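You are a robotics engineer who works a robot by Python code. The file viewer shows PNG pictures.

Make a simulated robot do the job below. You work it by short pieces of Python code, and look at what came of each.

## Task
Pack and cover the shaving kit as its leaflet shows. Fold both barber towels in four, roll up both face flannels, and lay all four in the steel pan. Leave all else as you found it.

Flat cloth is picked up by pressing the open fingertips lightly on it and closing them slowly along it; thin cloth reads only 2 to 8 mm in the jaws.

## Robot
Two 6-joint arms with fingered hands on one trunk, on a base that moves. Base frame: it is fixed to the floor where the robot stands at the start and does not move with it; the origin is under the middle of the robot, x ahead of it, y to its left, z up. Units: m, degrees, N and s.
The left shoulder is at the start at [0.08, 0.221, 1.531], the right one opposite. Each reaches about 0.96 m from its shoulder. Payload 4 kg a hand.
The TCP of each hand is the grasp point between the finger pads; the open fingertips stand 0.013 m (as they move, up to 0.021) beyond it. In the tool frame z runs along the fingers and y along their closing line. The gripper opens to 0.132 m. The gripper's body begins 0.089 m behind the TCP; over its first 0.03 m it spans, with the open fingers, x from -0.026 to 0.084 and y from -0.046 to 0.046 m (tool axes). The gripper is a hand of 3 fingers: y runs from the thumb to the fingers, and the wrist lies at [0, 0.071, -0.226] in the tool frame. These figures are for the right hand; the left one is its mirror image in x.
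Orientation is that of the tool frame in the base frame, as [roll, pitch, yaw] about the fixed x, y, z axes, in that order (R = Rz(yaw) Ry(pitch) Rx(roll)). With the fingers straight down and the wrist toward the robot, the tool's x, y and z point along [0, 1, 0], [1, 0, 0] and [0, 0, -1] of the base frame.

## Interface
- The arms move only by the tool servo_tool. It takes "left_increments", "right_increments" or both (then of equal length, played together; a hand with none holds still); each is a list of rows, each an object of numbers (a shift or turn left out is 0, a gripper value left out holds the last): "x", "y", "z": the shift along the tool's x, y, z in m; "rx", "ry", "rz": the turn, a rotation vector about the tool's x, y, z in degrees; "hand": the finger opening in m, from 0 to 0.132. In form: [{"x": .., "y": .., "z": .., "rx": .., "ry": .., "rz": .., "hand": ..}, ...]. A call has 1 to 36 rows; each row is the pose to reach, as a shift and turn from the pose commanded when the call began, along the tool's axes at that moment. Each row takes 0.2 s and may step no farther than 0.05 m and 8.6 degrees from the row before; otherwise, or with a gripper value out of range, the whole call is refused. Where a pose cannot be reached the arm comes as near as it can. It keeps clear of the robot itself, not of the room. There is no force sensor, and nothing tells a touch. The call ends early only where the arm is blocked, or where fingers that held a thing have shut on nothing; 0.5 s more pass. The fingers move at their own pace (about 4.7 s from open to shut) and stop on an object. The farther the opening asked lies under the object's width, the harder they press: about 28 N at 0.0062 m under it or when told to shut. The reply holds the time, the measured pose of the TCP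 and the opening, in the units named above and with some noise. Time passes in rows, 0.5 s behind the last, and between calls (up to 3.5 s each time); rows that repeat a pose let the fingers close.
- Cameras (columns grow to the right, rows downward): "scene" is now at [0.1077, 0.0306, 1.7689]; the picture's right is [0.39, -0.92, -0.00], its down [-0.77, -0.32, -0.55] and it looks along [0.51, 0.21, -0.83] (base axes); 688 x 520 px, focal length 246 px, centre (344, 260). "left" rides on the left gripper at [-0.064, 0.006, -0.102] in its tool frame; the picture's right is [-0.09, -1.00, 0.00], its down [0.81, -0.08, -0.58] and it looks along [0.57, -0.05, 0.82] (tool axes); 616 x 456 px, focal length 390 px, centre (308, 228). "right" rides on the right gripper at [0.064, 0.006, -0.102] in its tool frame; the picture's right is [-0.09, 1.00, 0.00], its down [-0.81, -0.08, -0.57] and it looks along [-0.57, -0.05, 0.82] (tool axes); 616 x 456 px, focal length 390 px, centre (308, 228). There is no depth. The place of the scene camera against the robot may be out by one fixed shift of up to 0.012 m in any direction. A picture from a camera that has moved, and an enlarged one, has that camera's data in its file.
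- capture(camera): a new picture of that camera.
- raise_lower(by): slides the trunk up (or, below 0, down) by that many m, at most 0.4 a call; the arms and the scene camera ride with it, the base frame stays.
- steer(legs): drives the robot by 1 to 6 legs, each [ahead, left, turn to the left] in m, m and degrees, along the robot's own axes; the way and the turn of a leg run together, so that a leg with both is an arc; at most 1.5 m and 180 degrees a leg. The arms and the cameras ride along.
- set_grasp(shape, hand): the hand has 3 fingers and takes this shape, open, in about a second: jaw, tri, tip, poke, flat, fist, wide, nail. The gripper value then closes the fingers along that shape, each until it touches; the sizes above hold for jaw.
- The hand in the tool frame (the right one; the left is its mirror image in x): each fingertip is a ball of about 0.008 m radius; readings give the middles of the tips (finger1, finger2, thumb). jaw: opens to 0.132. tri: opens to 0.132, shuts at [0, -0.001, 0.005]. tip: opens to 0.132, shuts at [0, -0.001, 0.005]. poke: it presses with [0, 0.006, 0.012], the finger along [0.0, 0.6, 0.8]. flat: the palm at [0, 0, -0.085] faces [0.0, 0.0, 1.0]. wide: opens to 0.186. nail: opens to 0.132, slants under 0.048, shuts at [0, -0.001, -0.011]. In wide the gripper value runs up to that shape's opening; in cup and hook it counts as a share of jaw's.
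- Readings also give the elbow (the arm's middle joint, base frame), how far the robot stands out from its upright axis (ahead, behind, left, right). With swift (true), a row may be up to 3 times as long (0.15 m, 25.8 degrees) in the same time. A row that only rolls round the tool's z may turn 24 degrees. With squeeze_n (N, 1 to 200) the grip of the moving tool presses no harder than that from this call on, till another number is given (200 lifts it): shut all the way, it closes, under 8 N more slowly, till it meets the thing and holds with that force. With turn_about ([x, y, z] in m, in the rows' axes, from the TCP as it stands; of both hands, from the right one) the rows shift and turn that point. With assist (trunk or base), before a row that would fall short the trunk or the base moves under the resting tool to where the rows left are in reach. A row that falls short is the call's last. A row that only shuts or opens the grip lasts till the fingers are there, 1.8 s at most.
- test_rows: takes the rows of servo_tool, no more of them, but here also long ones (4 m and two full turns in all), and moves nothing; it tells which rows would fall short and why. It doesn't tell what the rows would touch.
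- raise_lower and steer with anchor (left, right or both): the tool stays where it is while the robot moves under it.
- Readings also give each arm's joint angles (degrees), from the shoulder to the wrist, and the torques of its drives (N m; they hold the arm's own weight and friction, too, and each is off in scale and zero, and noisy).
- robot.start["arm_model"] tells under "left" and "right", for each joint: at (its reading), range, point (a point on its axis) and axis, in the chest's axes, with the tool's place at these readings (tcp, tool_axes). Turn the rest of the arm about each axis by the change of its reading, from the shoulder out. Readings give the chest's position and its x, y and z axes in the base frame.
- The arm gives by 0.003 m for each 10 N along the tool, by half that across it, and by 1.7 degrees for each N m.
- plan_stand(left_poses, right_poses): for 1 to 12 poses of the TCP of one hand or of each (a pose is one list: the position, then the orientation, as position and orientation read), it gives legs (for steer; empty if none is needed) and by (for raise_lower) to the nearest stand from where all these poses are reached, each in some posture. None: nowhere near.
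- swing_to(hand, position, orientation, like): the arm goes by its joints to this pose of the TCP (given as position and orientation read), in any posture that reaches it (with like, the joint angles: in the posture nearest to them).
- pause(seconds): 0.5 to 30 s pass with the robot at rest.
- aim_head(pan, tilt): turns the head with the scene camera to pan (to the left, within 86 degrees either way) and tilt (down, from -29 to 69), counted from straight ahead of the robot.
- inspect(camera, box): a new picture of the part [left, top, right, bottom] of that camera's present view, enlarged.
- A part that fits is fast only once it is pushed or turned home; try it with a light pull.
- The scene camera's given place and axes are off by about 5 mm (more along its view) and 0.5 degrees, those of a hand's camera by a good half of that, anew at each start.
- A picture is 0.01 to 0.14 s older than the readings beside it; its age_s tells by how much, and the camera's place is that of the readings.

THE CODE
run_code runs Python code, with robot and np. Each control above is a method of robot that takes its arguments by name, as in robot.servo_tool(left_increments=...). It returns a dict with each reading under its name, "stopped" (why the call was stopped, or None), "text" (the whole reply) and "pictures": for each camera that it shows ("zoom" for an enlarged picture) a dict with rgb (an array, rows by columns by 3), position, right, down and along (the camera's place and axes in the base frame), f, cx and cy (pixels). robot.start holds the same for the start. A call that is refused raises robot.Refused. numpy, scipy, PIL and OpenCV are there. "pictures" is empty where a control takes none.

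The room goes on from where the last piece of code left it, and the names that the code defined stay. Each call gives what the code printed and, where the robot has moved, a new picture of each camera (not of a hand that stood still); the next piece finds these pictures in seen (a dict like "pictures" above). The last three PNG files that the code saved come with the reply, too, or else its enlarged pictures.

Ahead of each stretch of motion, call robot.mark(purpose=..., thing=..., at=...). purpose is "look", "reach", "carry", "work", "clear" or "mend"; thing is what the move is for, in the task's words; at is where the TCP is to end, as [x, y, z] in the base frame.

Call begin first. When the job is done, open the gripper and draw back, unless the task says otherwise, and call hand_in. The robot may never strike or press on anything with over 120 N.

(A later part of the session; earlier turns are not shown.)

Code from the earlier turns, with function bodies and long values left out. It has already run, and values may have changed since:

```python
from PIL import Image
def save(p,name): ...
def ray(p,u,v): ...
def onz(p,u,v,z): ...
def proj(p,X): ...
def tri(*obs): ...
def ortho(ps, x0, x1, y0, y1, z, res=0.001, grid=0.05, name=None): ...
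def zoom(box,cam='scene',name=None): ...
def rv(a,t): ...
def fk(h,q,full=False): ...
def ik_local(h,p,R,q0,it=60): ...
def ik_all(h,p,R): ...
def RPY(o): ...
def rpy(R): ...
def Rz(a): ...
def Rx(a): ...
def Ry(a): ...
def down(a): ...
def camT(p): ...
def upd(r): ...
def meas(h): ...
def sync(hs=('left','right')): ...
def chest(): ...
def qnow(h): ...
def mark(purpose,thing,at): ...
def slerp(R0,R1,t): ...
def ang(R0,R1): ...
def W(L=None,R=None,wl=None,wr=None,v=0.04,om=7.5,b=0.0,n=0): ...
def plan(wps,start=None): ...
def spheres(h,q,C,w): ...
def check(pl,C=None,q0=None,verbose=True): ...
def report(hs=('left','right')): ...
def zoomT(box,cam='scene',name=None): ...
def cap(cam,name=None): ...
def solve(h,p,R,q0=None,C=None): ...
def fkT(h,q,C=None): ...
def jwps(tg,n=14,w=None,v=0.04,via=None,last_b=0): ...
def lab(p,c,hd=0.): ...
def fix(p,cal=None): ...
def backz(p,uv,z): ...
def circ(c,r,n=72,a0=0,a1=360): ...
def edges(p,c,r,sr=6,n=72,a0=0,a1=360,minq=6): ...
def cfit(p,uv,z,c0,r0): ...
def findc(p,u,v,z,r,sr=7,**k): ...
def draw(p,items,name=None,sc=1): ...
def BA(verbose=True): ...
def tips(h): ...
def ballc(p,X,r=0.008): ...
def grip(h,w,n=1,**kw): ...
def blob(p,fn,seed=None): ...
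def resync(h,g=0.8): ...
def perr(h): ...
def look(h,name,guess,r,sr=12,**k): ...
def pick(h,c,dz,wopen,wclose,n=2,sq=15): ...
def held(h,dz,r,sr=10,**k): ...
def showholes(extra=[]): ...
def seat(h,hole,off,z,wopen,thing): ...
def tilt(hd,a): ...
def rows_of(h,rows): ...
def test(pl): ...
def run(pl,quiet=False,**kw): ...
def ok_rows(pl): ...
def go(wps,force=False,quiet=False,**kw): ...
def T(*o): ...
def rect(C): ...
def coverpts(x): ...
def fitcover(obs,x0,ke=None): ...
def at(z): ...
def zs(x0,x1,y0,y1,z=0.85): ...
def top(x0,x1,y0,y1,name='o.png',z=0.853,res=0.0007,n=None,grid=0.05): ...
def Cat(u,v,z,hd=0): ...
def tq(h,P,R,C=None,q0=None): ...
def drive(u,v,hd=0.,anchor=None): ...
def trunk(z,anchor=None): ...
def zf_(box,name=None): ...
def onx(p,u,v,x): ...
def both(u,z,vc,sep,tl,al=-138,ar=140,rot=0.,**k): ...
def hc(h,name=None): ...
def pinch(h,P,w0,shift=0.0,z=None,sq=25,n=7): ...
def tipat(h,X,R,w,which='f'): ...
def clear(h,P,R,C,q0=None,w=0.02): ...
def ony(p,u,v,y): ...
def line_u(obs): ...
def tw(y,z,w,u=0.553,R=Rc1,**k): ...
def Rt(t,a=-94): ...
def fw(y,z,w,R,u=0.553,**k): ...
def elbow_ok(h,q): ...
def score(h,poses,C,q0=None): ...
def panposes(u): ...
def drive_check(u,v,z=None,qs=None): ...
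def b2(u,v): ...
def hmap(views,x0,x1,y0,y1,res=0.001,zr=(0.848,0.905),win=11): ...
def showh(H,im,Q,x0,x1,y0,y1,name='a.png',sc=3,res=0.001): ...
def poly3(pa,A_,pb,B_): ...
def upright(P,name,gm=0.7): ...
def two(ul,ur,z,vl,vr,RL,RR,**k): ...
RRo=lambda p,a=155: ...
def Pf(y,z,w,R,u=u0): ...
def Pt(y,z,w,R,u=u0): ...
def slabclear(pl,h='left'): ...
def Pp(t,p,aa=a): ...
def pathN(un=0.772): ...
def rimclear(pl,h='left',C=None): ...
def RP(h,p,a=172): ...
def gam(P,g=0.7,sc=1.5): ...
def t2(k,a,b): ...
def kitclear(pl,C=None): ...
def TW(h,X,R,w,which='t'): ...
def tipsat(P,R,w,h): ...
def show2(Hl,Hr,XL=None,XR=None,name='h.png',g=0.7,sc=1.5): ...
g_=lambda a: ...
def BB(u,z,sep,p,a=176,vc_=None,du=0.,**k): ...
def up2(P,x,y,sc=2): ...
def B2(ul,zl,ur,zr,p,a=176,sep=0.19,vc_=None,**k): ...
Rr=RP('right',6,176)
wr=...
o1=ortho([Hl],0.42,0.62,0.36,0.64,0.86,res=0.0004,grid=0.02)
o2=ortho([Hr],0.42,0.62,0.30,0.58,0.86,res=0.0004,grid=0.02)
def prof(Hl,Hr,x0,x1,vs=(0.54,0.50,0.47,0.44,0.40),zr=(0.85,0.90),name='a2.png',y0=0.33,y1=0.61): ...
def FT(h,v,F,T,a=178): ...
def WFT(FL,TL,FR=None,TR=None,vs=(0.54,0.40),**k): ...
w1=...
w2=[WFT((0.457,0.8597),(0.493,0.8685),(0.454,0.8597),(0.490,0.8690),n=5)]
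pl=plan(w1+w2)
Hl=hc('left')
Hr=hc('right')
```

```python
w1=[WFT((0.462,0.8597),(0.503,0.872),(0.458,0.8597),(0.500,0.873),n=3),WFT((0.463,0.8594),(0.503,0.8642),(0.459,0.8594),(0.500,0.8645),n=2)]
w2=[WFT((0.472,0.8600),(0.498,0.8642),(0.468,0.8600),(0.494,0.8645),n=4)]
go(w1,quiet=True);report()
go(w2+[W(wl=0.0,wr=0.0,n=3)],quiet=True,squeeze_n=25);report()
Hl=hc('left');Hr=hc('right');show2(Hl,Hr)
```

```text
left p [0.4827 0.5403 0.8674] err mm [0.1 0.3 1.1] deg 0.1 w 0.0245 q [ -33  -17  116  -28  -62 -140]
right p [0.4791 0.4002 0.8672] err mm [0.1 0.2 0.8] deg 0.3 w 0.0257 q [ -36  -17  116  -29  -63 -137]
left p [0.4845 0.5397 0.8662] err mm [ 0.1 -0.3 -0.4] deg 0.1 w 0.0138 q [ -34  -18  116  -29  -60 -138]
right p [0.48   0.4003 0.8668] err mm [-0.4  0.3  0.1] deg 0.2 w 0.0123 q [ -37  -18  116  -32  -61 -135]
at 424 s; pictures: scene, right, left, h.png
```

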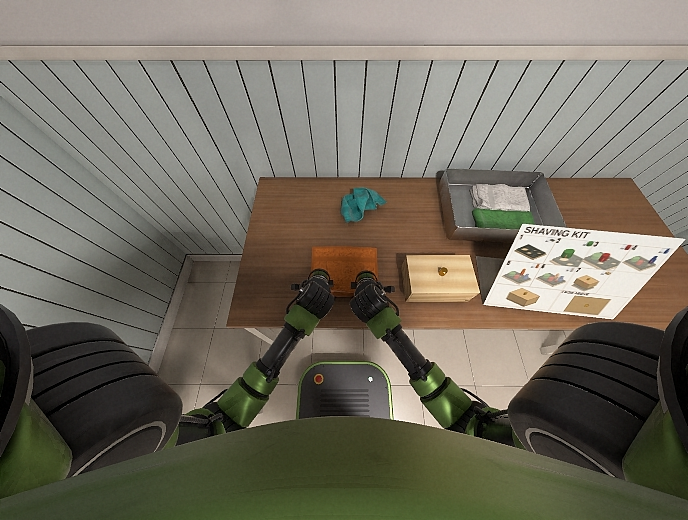

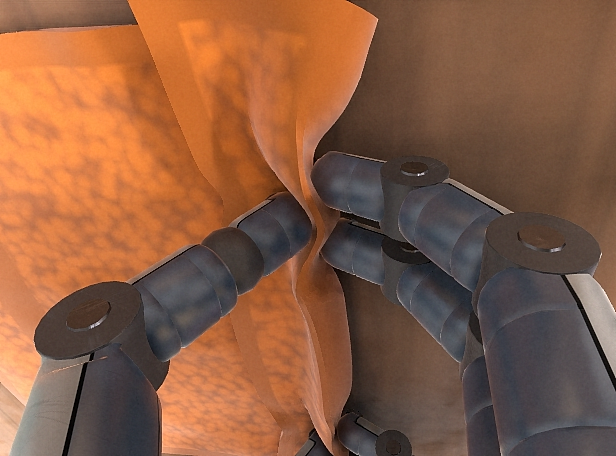

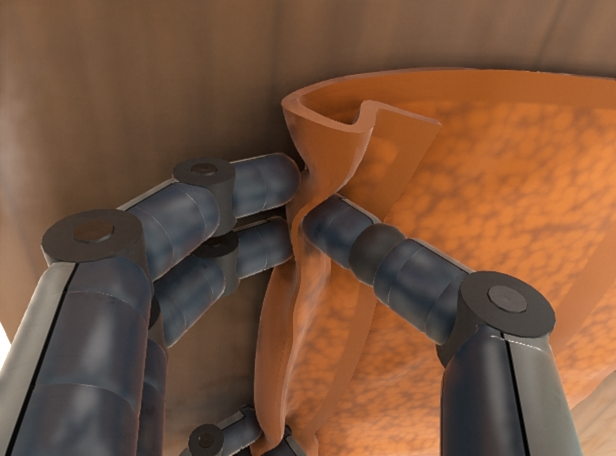

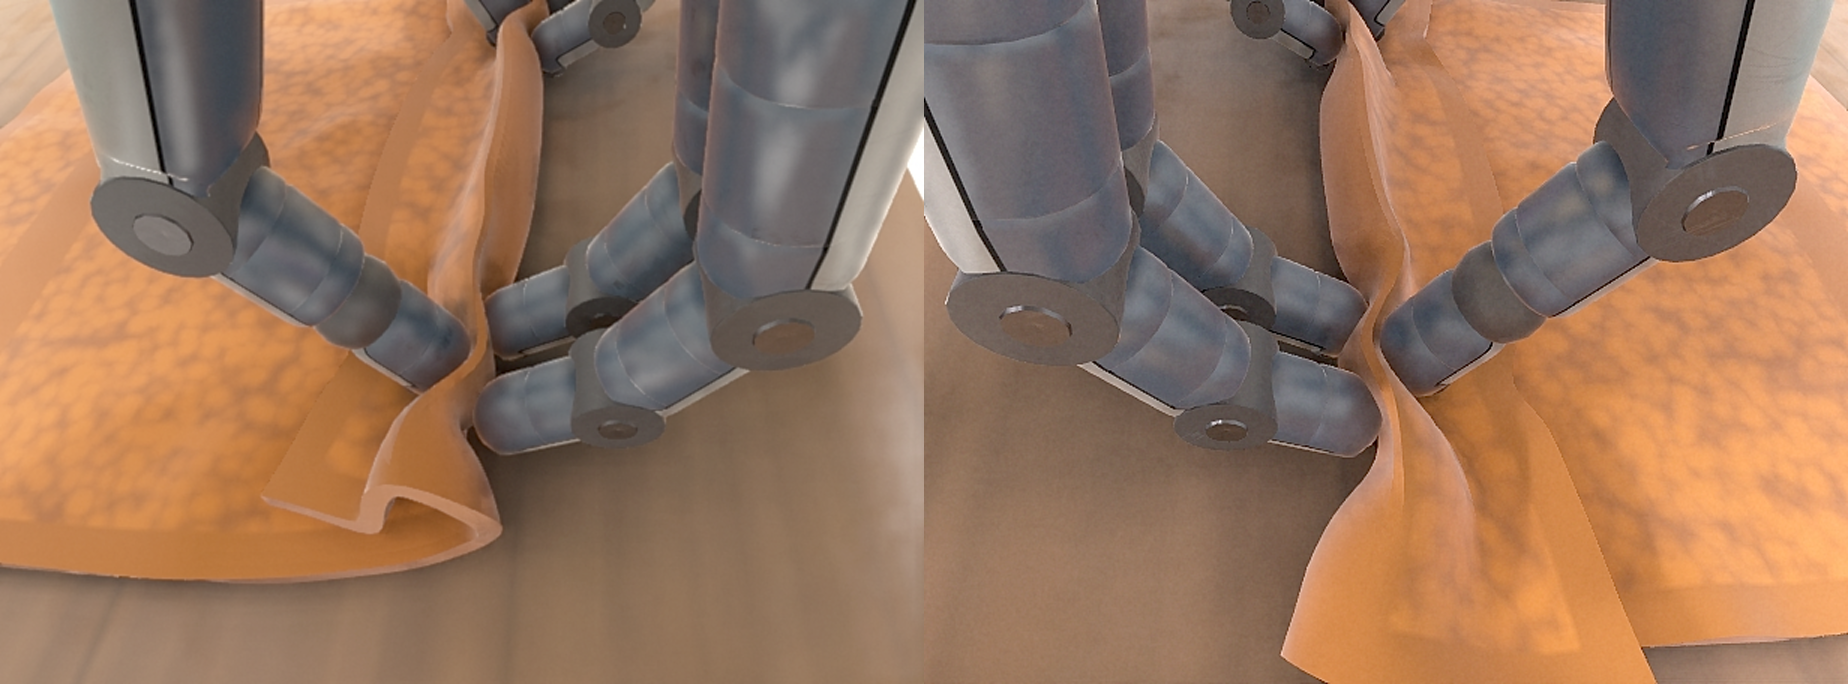

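```python
def BR(u,z,p,du=-0.006,vs=(0.54,0.40),a=178,**k):
    return W(L=([u,vs[0],z],RP('left',p,a)),R=([u+du,vs[1],z],RP('right',p,a)),**k)
f1=[BR(0.499,0.888,-12,du=-0.005,v=0.012,b=0.01),BR(0.523,0.908,-38,v=0.012)]
f2=[BR(0.547,0.899,-48,v=0.009,b=0.008),BR(0.564,0.8805,-50,v=0.008)]
pl=plan(f1+f2);print(check(pl),kitclear(pl))
mark('work','orange face flannel',f2[-1]['left'][0])
go(f1,quiet=True);report()
Hl=hc('left');Hr=hc('right');show2(Hl,Hr)
```

```text
left rows 13 ikerr 0.0001@0 qmin [ -30  -13   61  -22 -103 -163] qmax [ -16   28  115    1  -67 -146] dq 7.0 leaf 0.510 tab 0.058
right rows 13 ikerr 0.0001@0 qmin [ -33  -13   62  -24 -103 -161] qmax [ -17   27  115    2  -68 -143] dq 7.0 leaf 0.322 tab 0.058
arm-arm 0.025
True 0.058
left p [0.524 0.54  0.907] err mm [ 1.  0. -1.] deg 0.2 w 0.0112 q [ -19   13   91   -2 -102 -160]
right p [0.5177 0.4    0.9077] err mm [ 0.7 -0.  -0.3] deg 0.2 w 0.0115 q [ -20   13   92   -2 -103 -158]
at 427 s; pictures: scene, right, left, h.png
```

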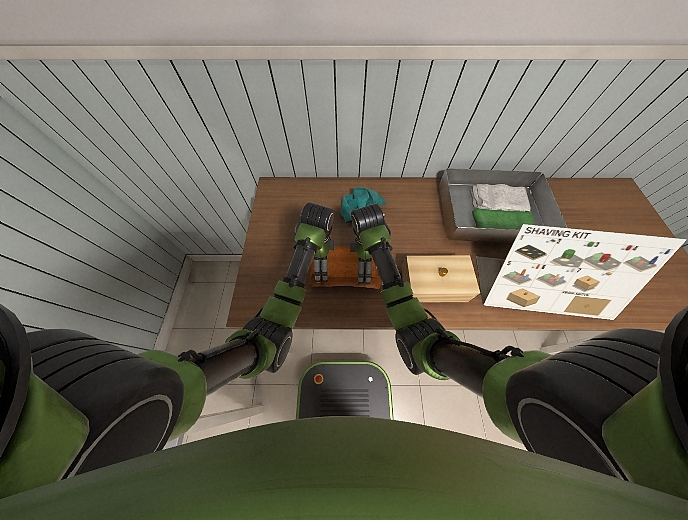

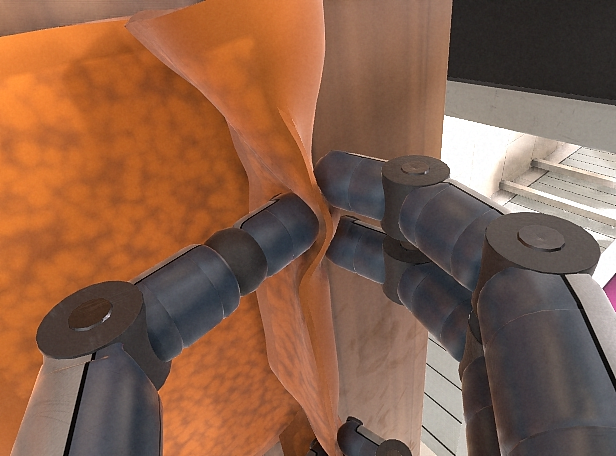

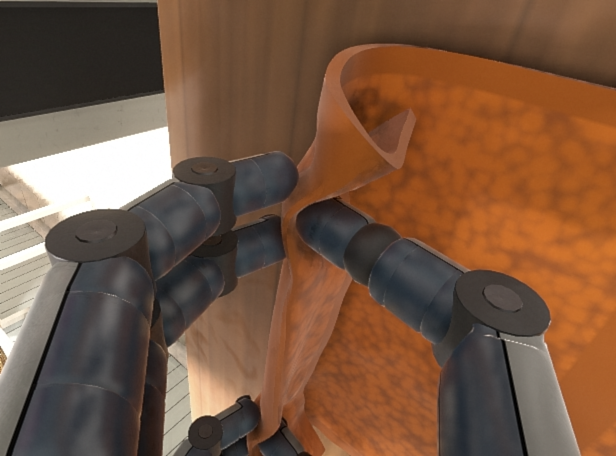

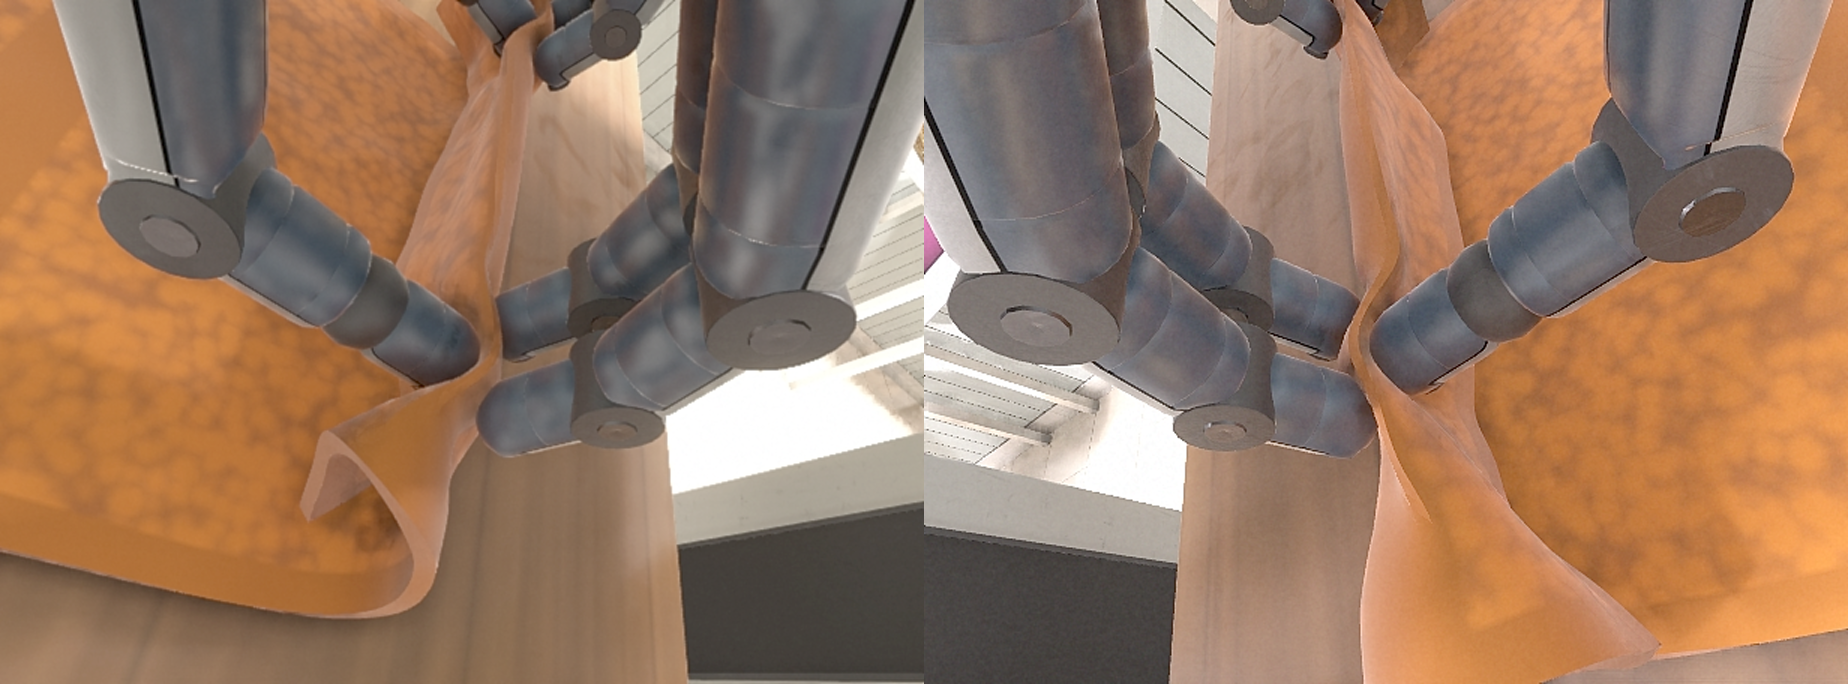

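```python
Zs=zs(0.48,0.62,0.30,0.62,z=0.86);Image.fromarray(gam(Zs,sc=2)).save('a1.png')
Zr=fix(lab(zoomT([60,0,360,222],'right'),'right'));upright(Zr,'a2.png')
Zl=fix(lab(zoomT([220,336,382,456],'left'),'left'));upright(Zl,'a3.png')
```

```text
at 427 s; pictures: a1.png, a2.png, a3.png
```

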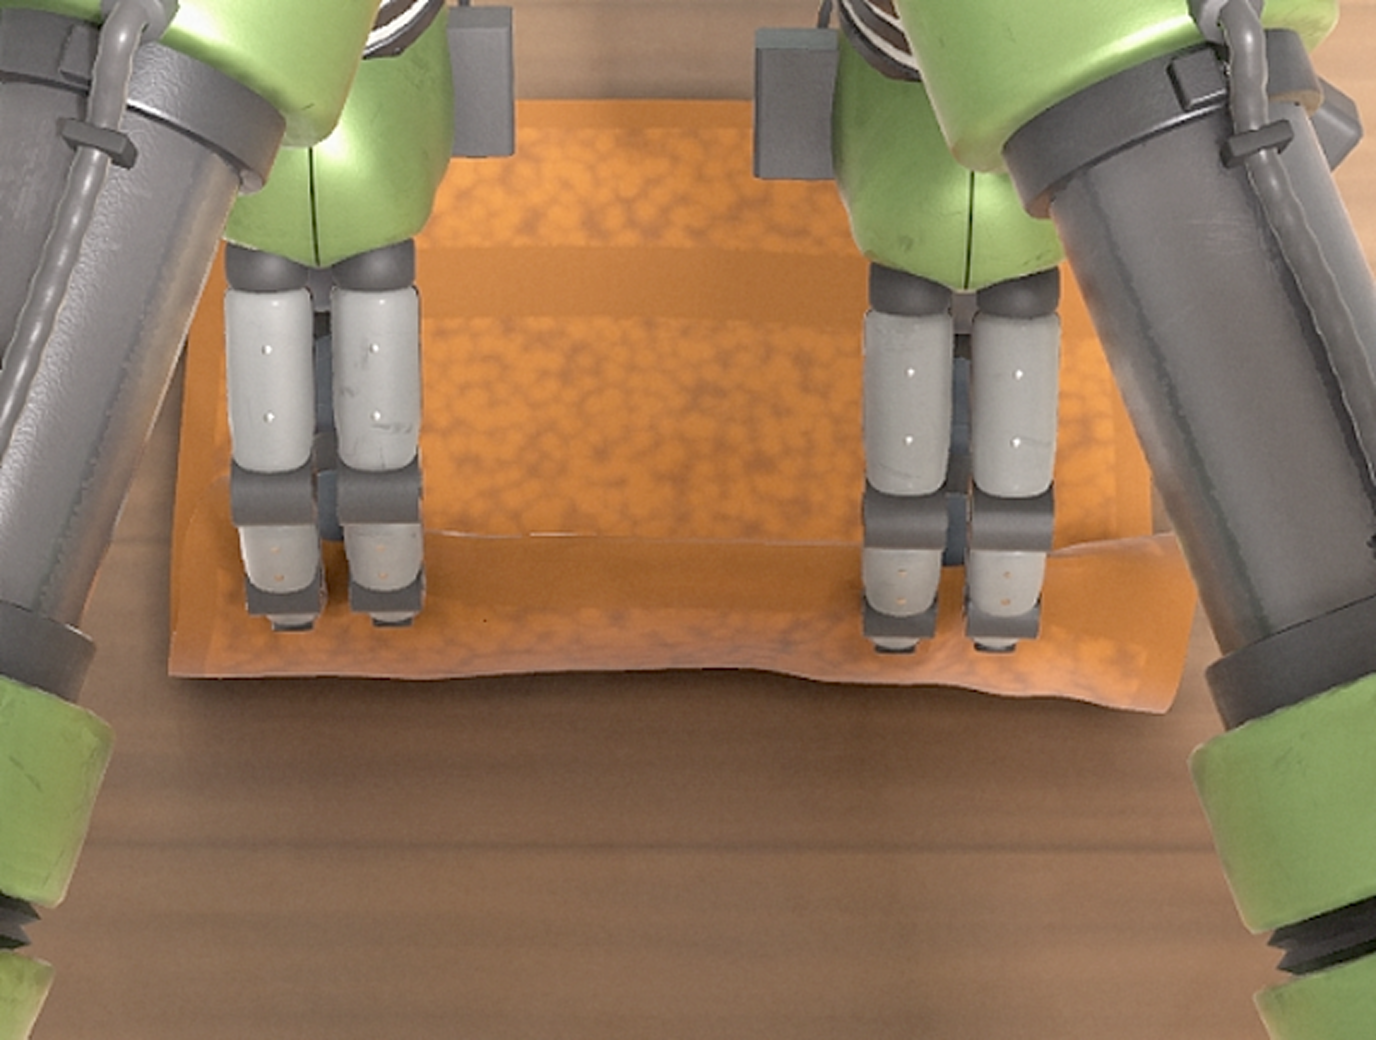

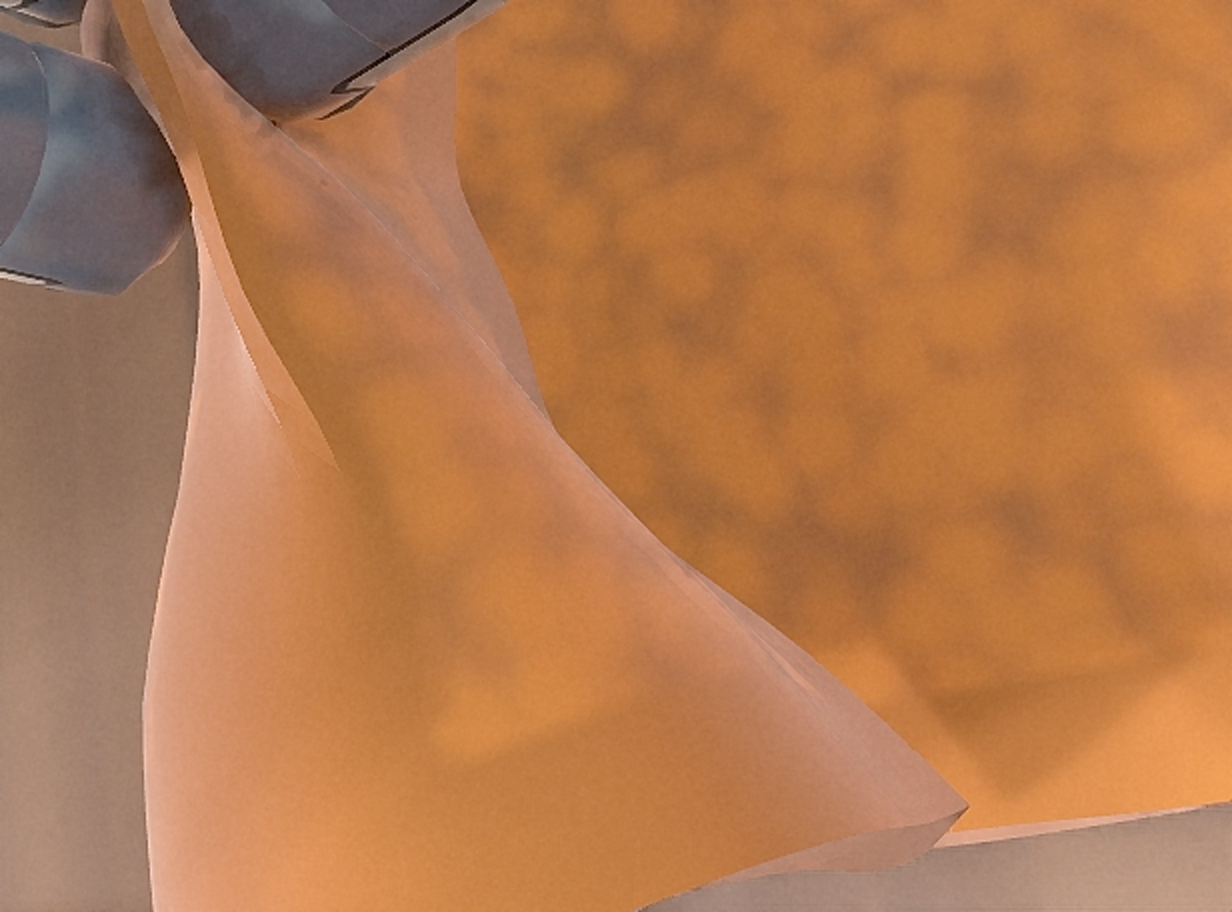

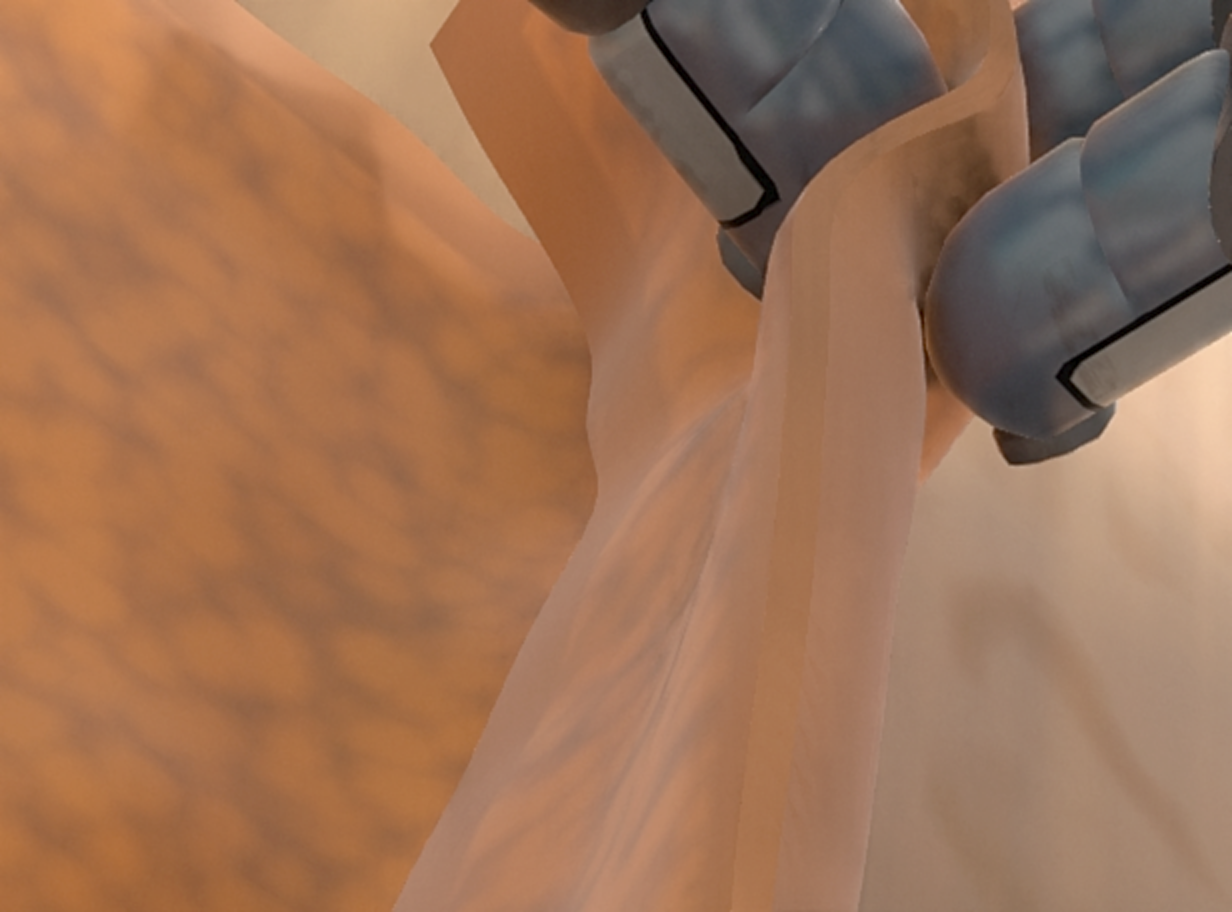

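```python
print('corner',tri(up2(Zr,968,806),up2(Zl,431,45)))
print('hem',poly3(Zl,[up2(Zl,x,y)[1:] for x,y in [(500,170),(560,275),(592,360),(597,490),(540,610),(400,900)]],Hr,[(616-(x-924)/1.5,456-y/1.5) for x,y in [(1657,645),(1560,555),(1505,500),(1490,455),(1474,420),(1470,330),(1447,200),(1443,130),(1410,80),(1395,40)]]).round(3))
print('left corner',onz(Hl,616-305/1.5,456-520/1.5,0.875),onz(Hl,616-305/1.5,456-520/1.5,0.865))
```

```text
corner (array([0.5393, 0.3453, 0.8658]), [0.0005, 0.0005])
hem [[0.531 0.356 0.867 0.   ]
 [0.524 0.367 0.868 0.   ]
 [0.52  0.375 0.869 0.   ]
 [0.517 0.39  0.868 0.   ]
 [0.523 0.419 0.875 0.   ]
 [0.533 0.469 0.884 0.   ]]
left corner [0.5377 0.5731 0.875 ] [0.534  0.5702 0.865 ]
at 427 s; pictures: none, as the robot has not moved
```

```python
f2=[BR(0.528,0.897,-47,v=0.007,b=0.003),BR(0.556,0.889,-52,du=-0.004,v=0.007,b=0.006),BR(0.570,0.882,-52,du=-0.004,v=0.007)]
mark('work','orange face flannel',f2[-1]['left'][0])
go(f2)
Hl=hc('left');Hr=hc('right');show2(Hl,Hr)
Zs=zs(0.48,0.62,0.30,0.62,z=0.86);Image.fromarray(gam(Zs,sc=2)).save('a1.png')
```

```text
left rows 9 ikerr 0.0002@7 qmin [ -18   16   57    0 -104 -163] qmax [ -15   30   84    2  -99 -161] dq 6.0 leaf 0.511 tab 0.057
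right rows 9 ikerr 0.0002@7 qmin [ -19   16   57    0 -104 -162] qmax [ -17   30   85    2  -99 -159] dq 6.0 leaf 0.321 tab 0.057
arm-arm 0.025
left p [0.5708 0.5399 0.8815] err mm [ 0.8 -0.1 -0.5] deg 0.2 w 0.011 q [ -15   29   58    2  -99 -163]
right p [0.5667 0.3996 0.8818] err mm [ 0.7 -0.4 -0.2] deg 0.3 w 0.0112 q [ -17   29   59    2  -99 -162]
at 429 s; pictures: scene, right, left, h.png, a1.png
```

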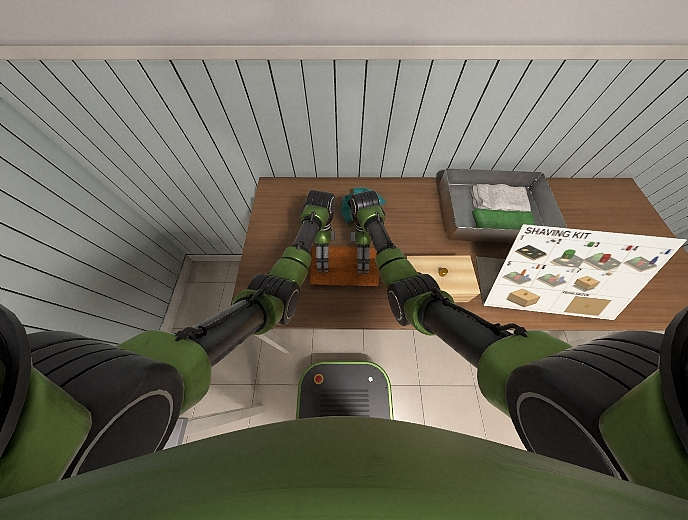

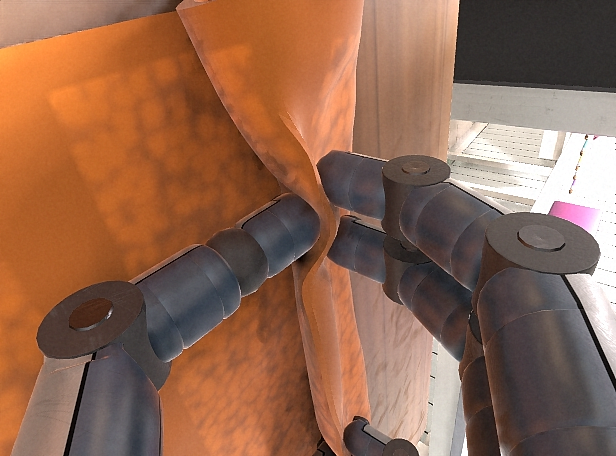

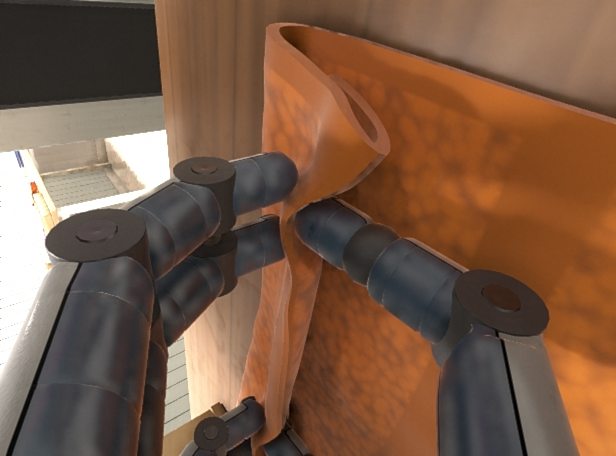

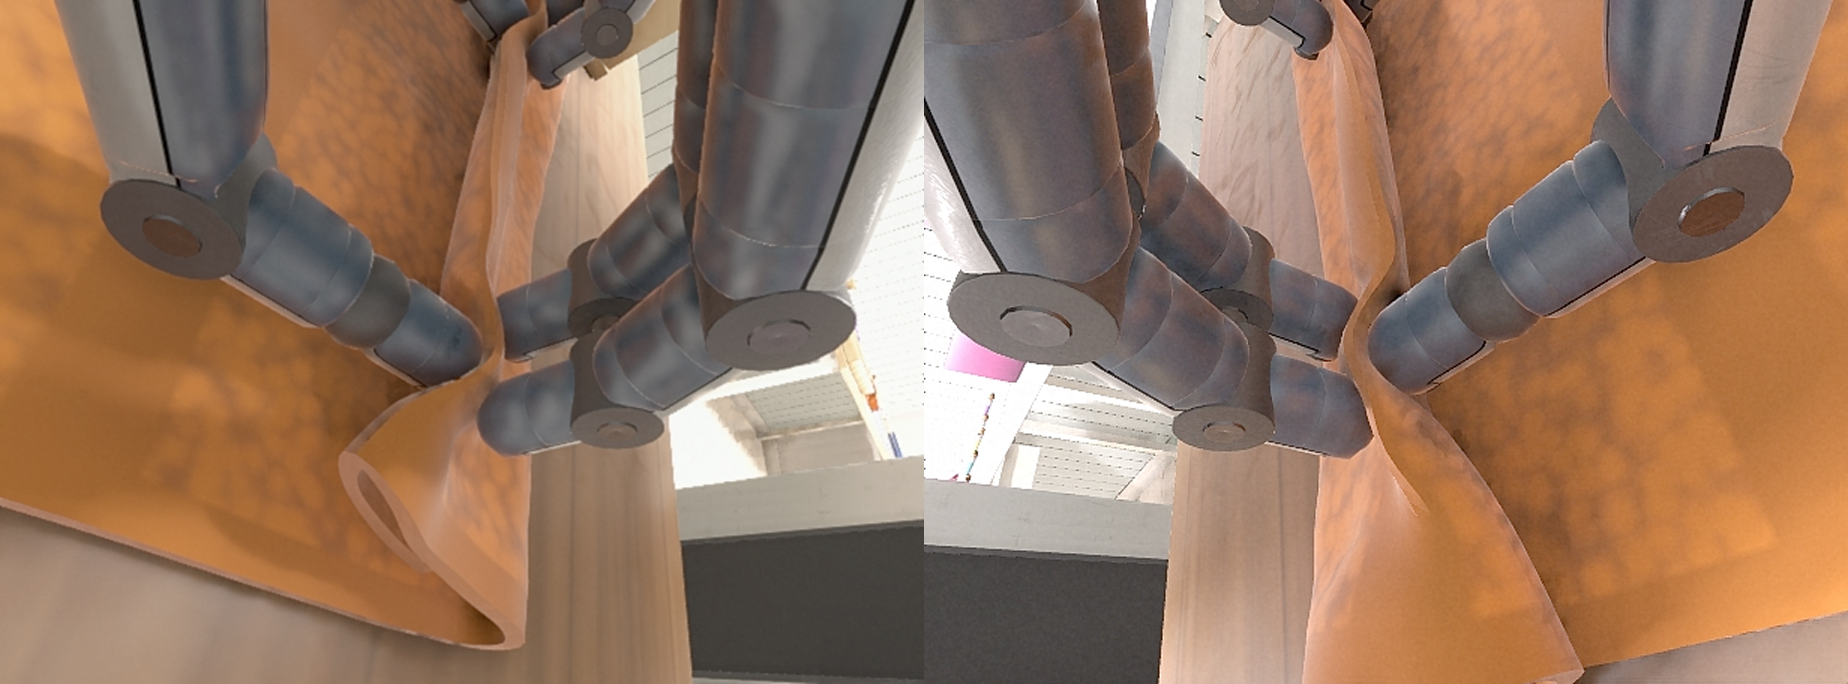

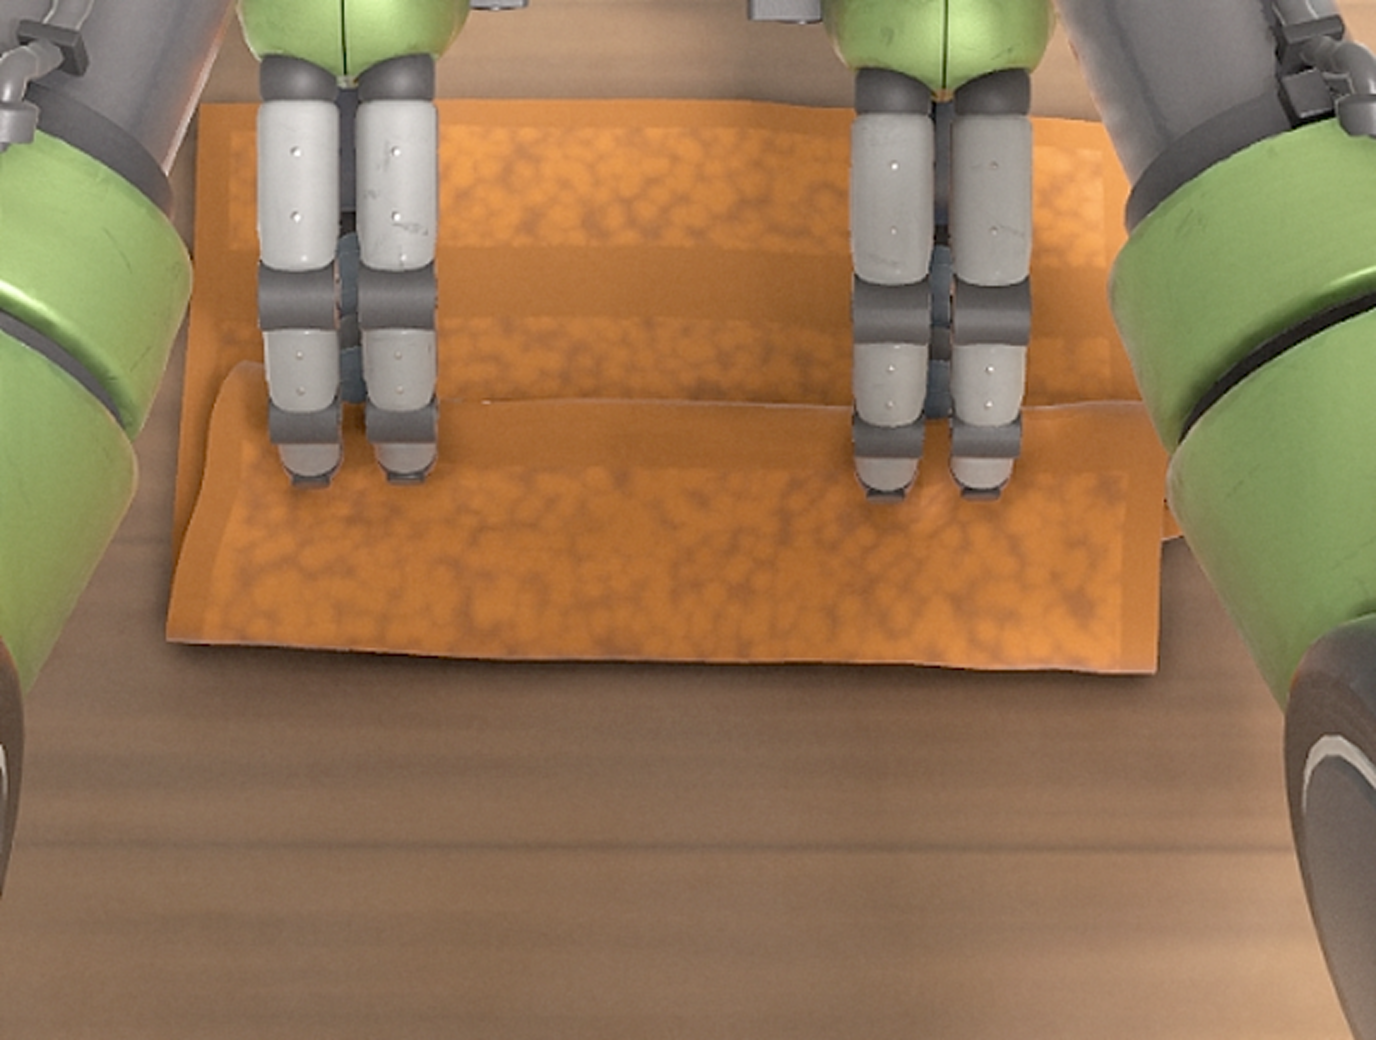

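```python
for n,px,z in [('far',(650,100),0.855),('band far',(650,248),0.855),('band near',(650,316),0.855),('apex',(650,402),0.882),('band rear',(650,468),0.877),('F2',(650,657),0.859),('F2L',(168,640),0.859),('F2R',(1157,672),0.859)]:
    print(n,onz(Zs,px[0]/2,px[1]/2,z))
def hp(H_,x,y,right=False): return (H_,616-(x-(924 if right else 0))/1.5,456-y/1.5)
print('left end profile')
for n,p in [('F1',(341,462)),('hem',(428,572)),('F2',(524,640)),('top',(440,555))]:
    print(n,ony(*hp(Hl,*p),0.578 if n in('F1','hem') else 0.586))
print(tri(hp(Hl,341,462),(Zs,245/2,364/2)),tri(hp(Hl,524,640),(Zs,168/2,640/2)))
```

```text
far [0.6798 0.4699 0.855 ]
band far [0.6349 0.4697 0.855 ]
band near [0.6148 0.4696 0.855 ]
apex [0.577  0.4693 0.882 ]
band rear [0.5614 0.4692 0.877 ]
F2 [0.5187 0.4691 0.859 ]
F2L [0.5227 0.5877 0.859 ]
F2R [0.5152 0.3449 0.859 ]
left end profile
F1 [0.6022 0.578  0.8888]
hem [0.5535 0.578  0.8621]
F2 [0.5271 0.586  0.8696]
top [0.5859 0.586  0.8942]
(array([0.5912, 0.571 , 0.874 ]), [0.0001, 0.0001]) (array([0.5204, 0.5858, 0.8653]), [0.001, 0.001])
at 429 s; pictures: none, as the robot has not moved
```

```python
f3=[BR(0.562,0.8835,-54,du=-0.004,v=0.006,b=0.004),BR(0.537,0.8825,-54,du=-0.003,v=0.006)]
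mark('work','orange face flannel',f3[-1]['left'][0])
go(f3)
Hl=hc('left');Hr=hc('right');show2(Hl,Hr)
Zs=zs(0.48,0.62,0.30,0.62,z=0.86);Image.fromarray(gam(Zs,sc=2)).save('a1.png')
```

```text
left rows 6 ikerr 0.0001@0 qmin [ -16   25   57    2 -103 -163] qmax [ -15   30   64    3 -100 -162] dq 2.0 leaf 0.517 tab 0.054
right rows 6 ikerr 0.0001@0 qmin [ -17   25   57    3 -103 -162] qmax [ -17   29   64    3 -100 -161] dq 2.0 leaf 0.321 tab 0.054
arm-arm 0.025
left p [0.5375 0.5396 0.8818] err mm [ 0.5 -0.4 -0.7] deg 0.2 w 0.011 q [ -16   24   65    3 -103 -162]
right p [0.5348 0.4001 0.8824] err mm [ 0.8  0.1 -0.1] deg 0.4 w 0.0112 q [ -18   24   66    3 -103 -161]
at 431 s; pictures: scene, right, left, h.png, a1.png
```

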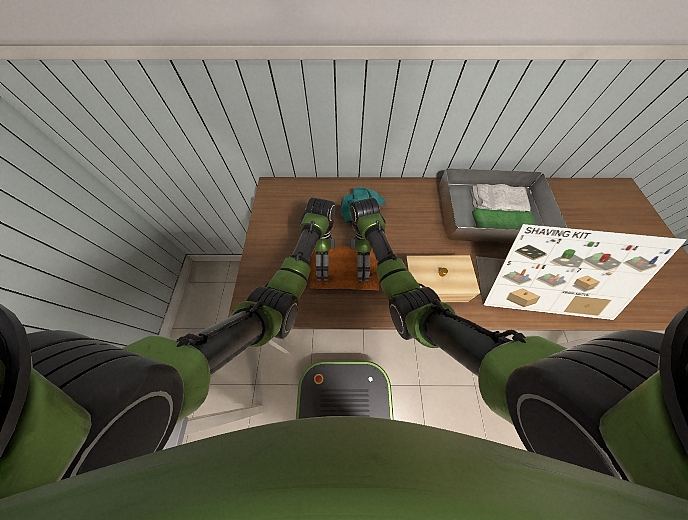

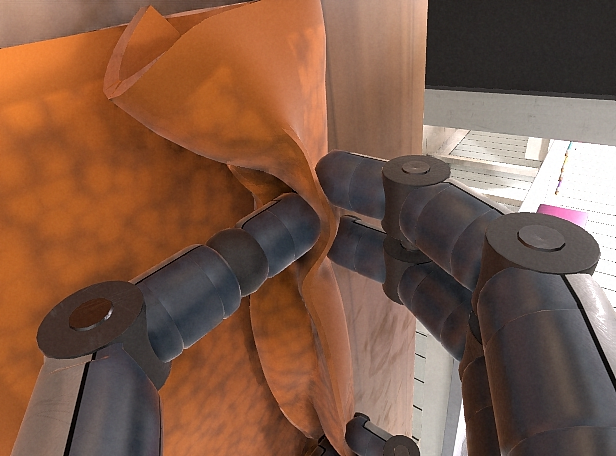

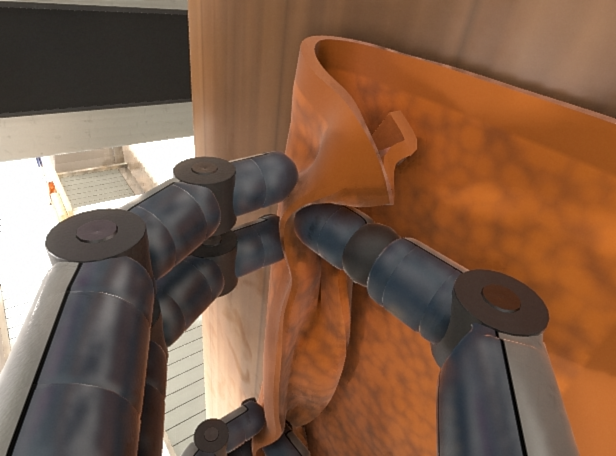

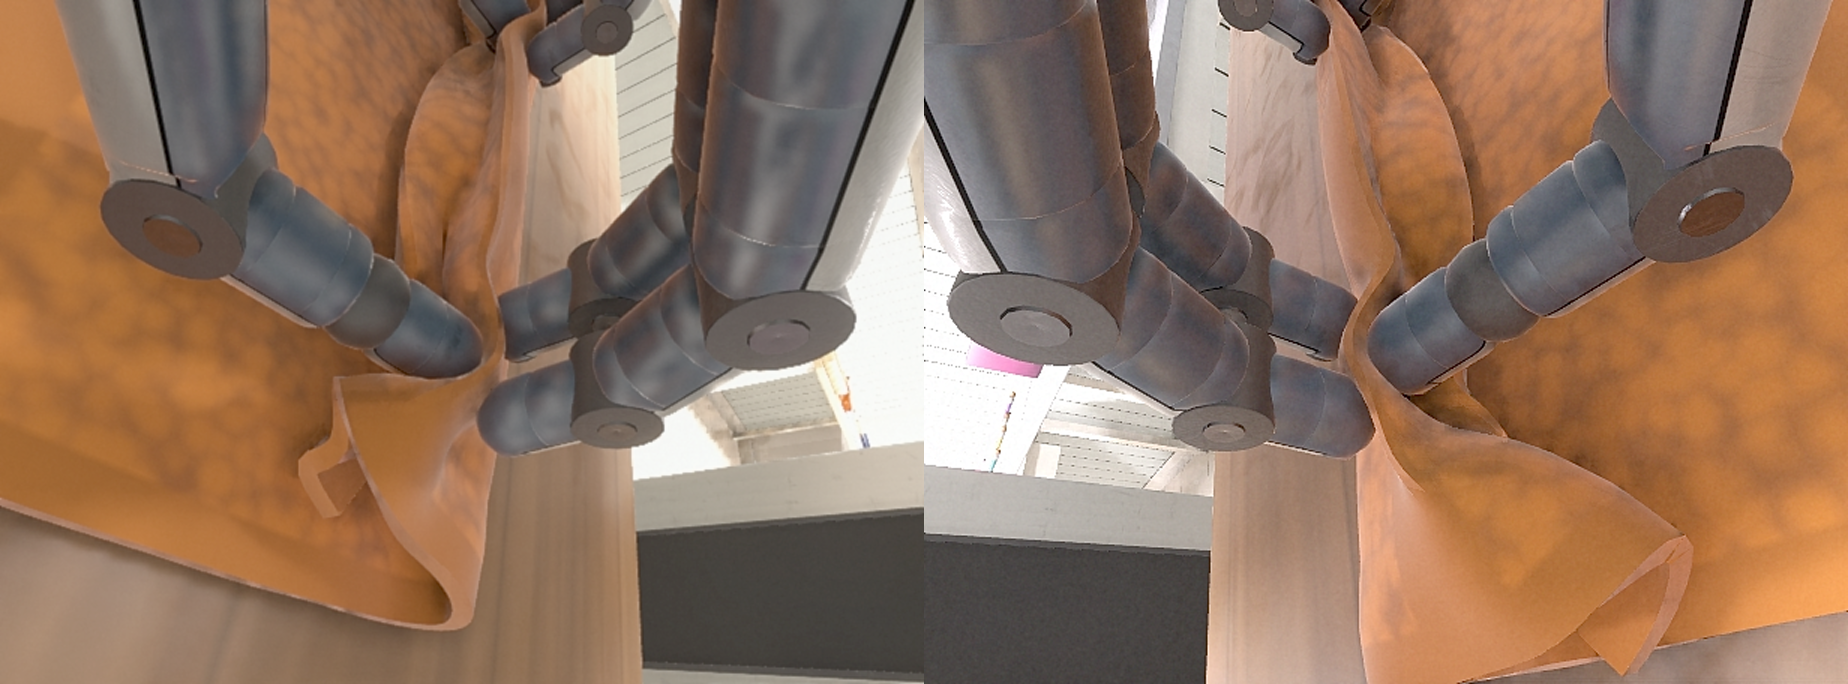

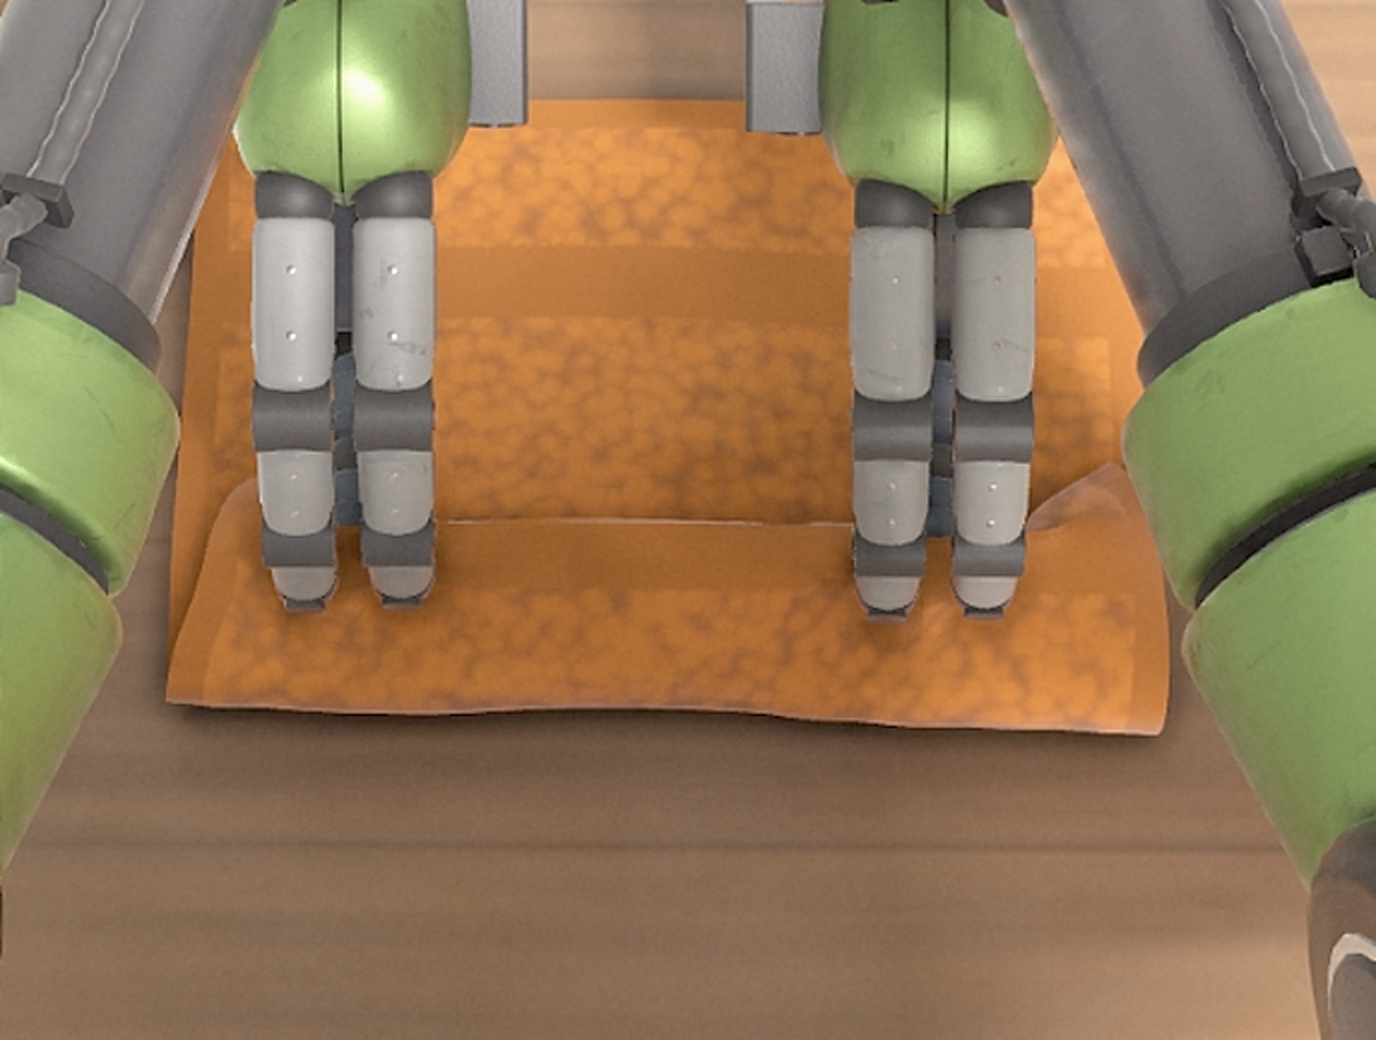

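```python
f3=[BR(0.520,0.906,-50,du=-0.003,v=0.010,b=0.008),BR(0.493,0.904,-49,du=-0.003,v=0.009,b=0.005),BR(0.492,0.894,-50,du=-0.003,v=0.006)]
f4=[BR(0.516,0.888,-53,du=-0.003,v=0.007,b=0.006),BR(0.540,0.8815,-53,du=-0.003,v=0.007)]
print(check(plan(f3+f4)))
mark('mend','orange face flannel',f4[-1]['left'][0])
go(f3,quiet=True)
Hl=hc('left');Hr=hc('right');show2(Hl,Hr)
```

```text
left rows 16 ikerr 0.0002@10 qmin [ -18   15   65    2 -108 -162] qmax [ -16   25   84    3 -102 -160] dq 5.0 leaf 0.510 tab 0.055
right rows 16 ikerr 0.0002@10 qmin [ -19   15   65    2 -108 -161] qmax [ -17   25   84    3 -102 -158] dq 4.0 leaf 0.322 tab 0.055
arm-arm 0.025
True
at 434 s; pictures: scene, right, left, h.png
```

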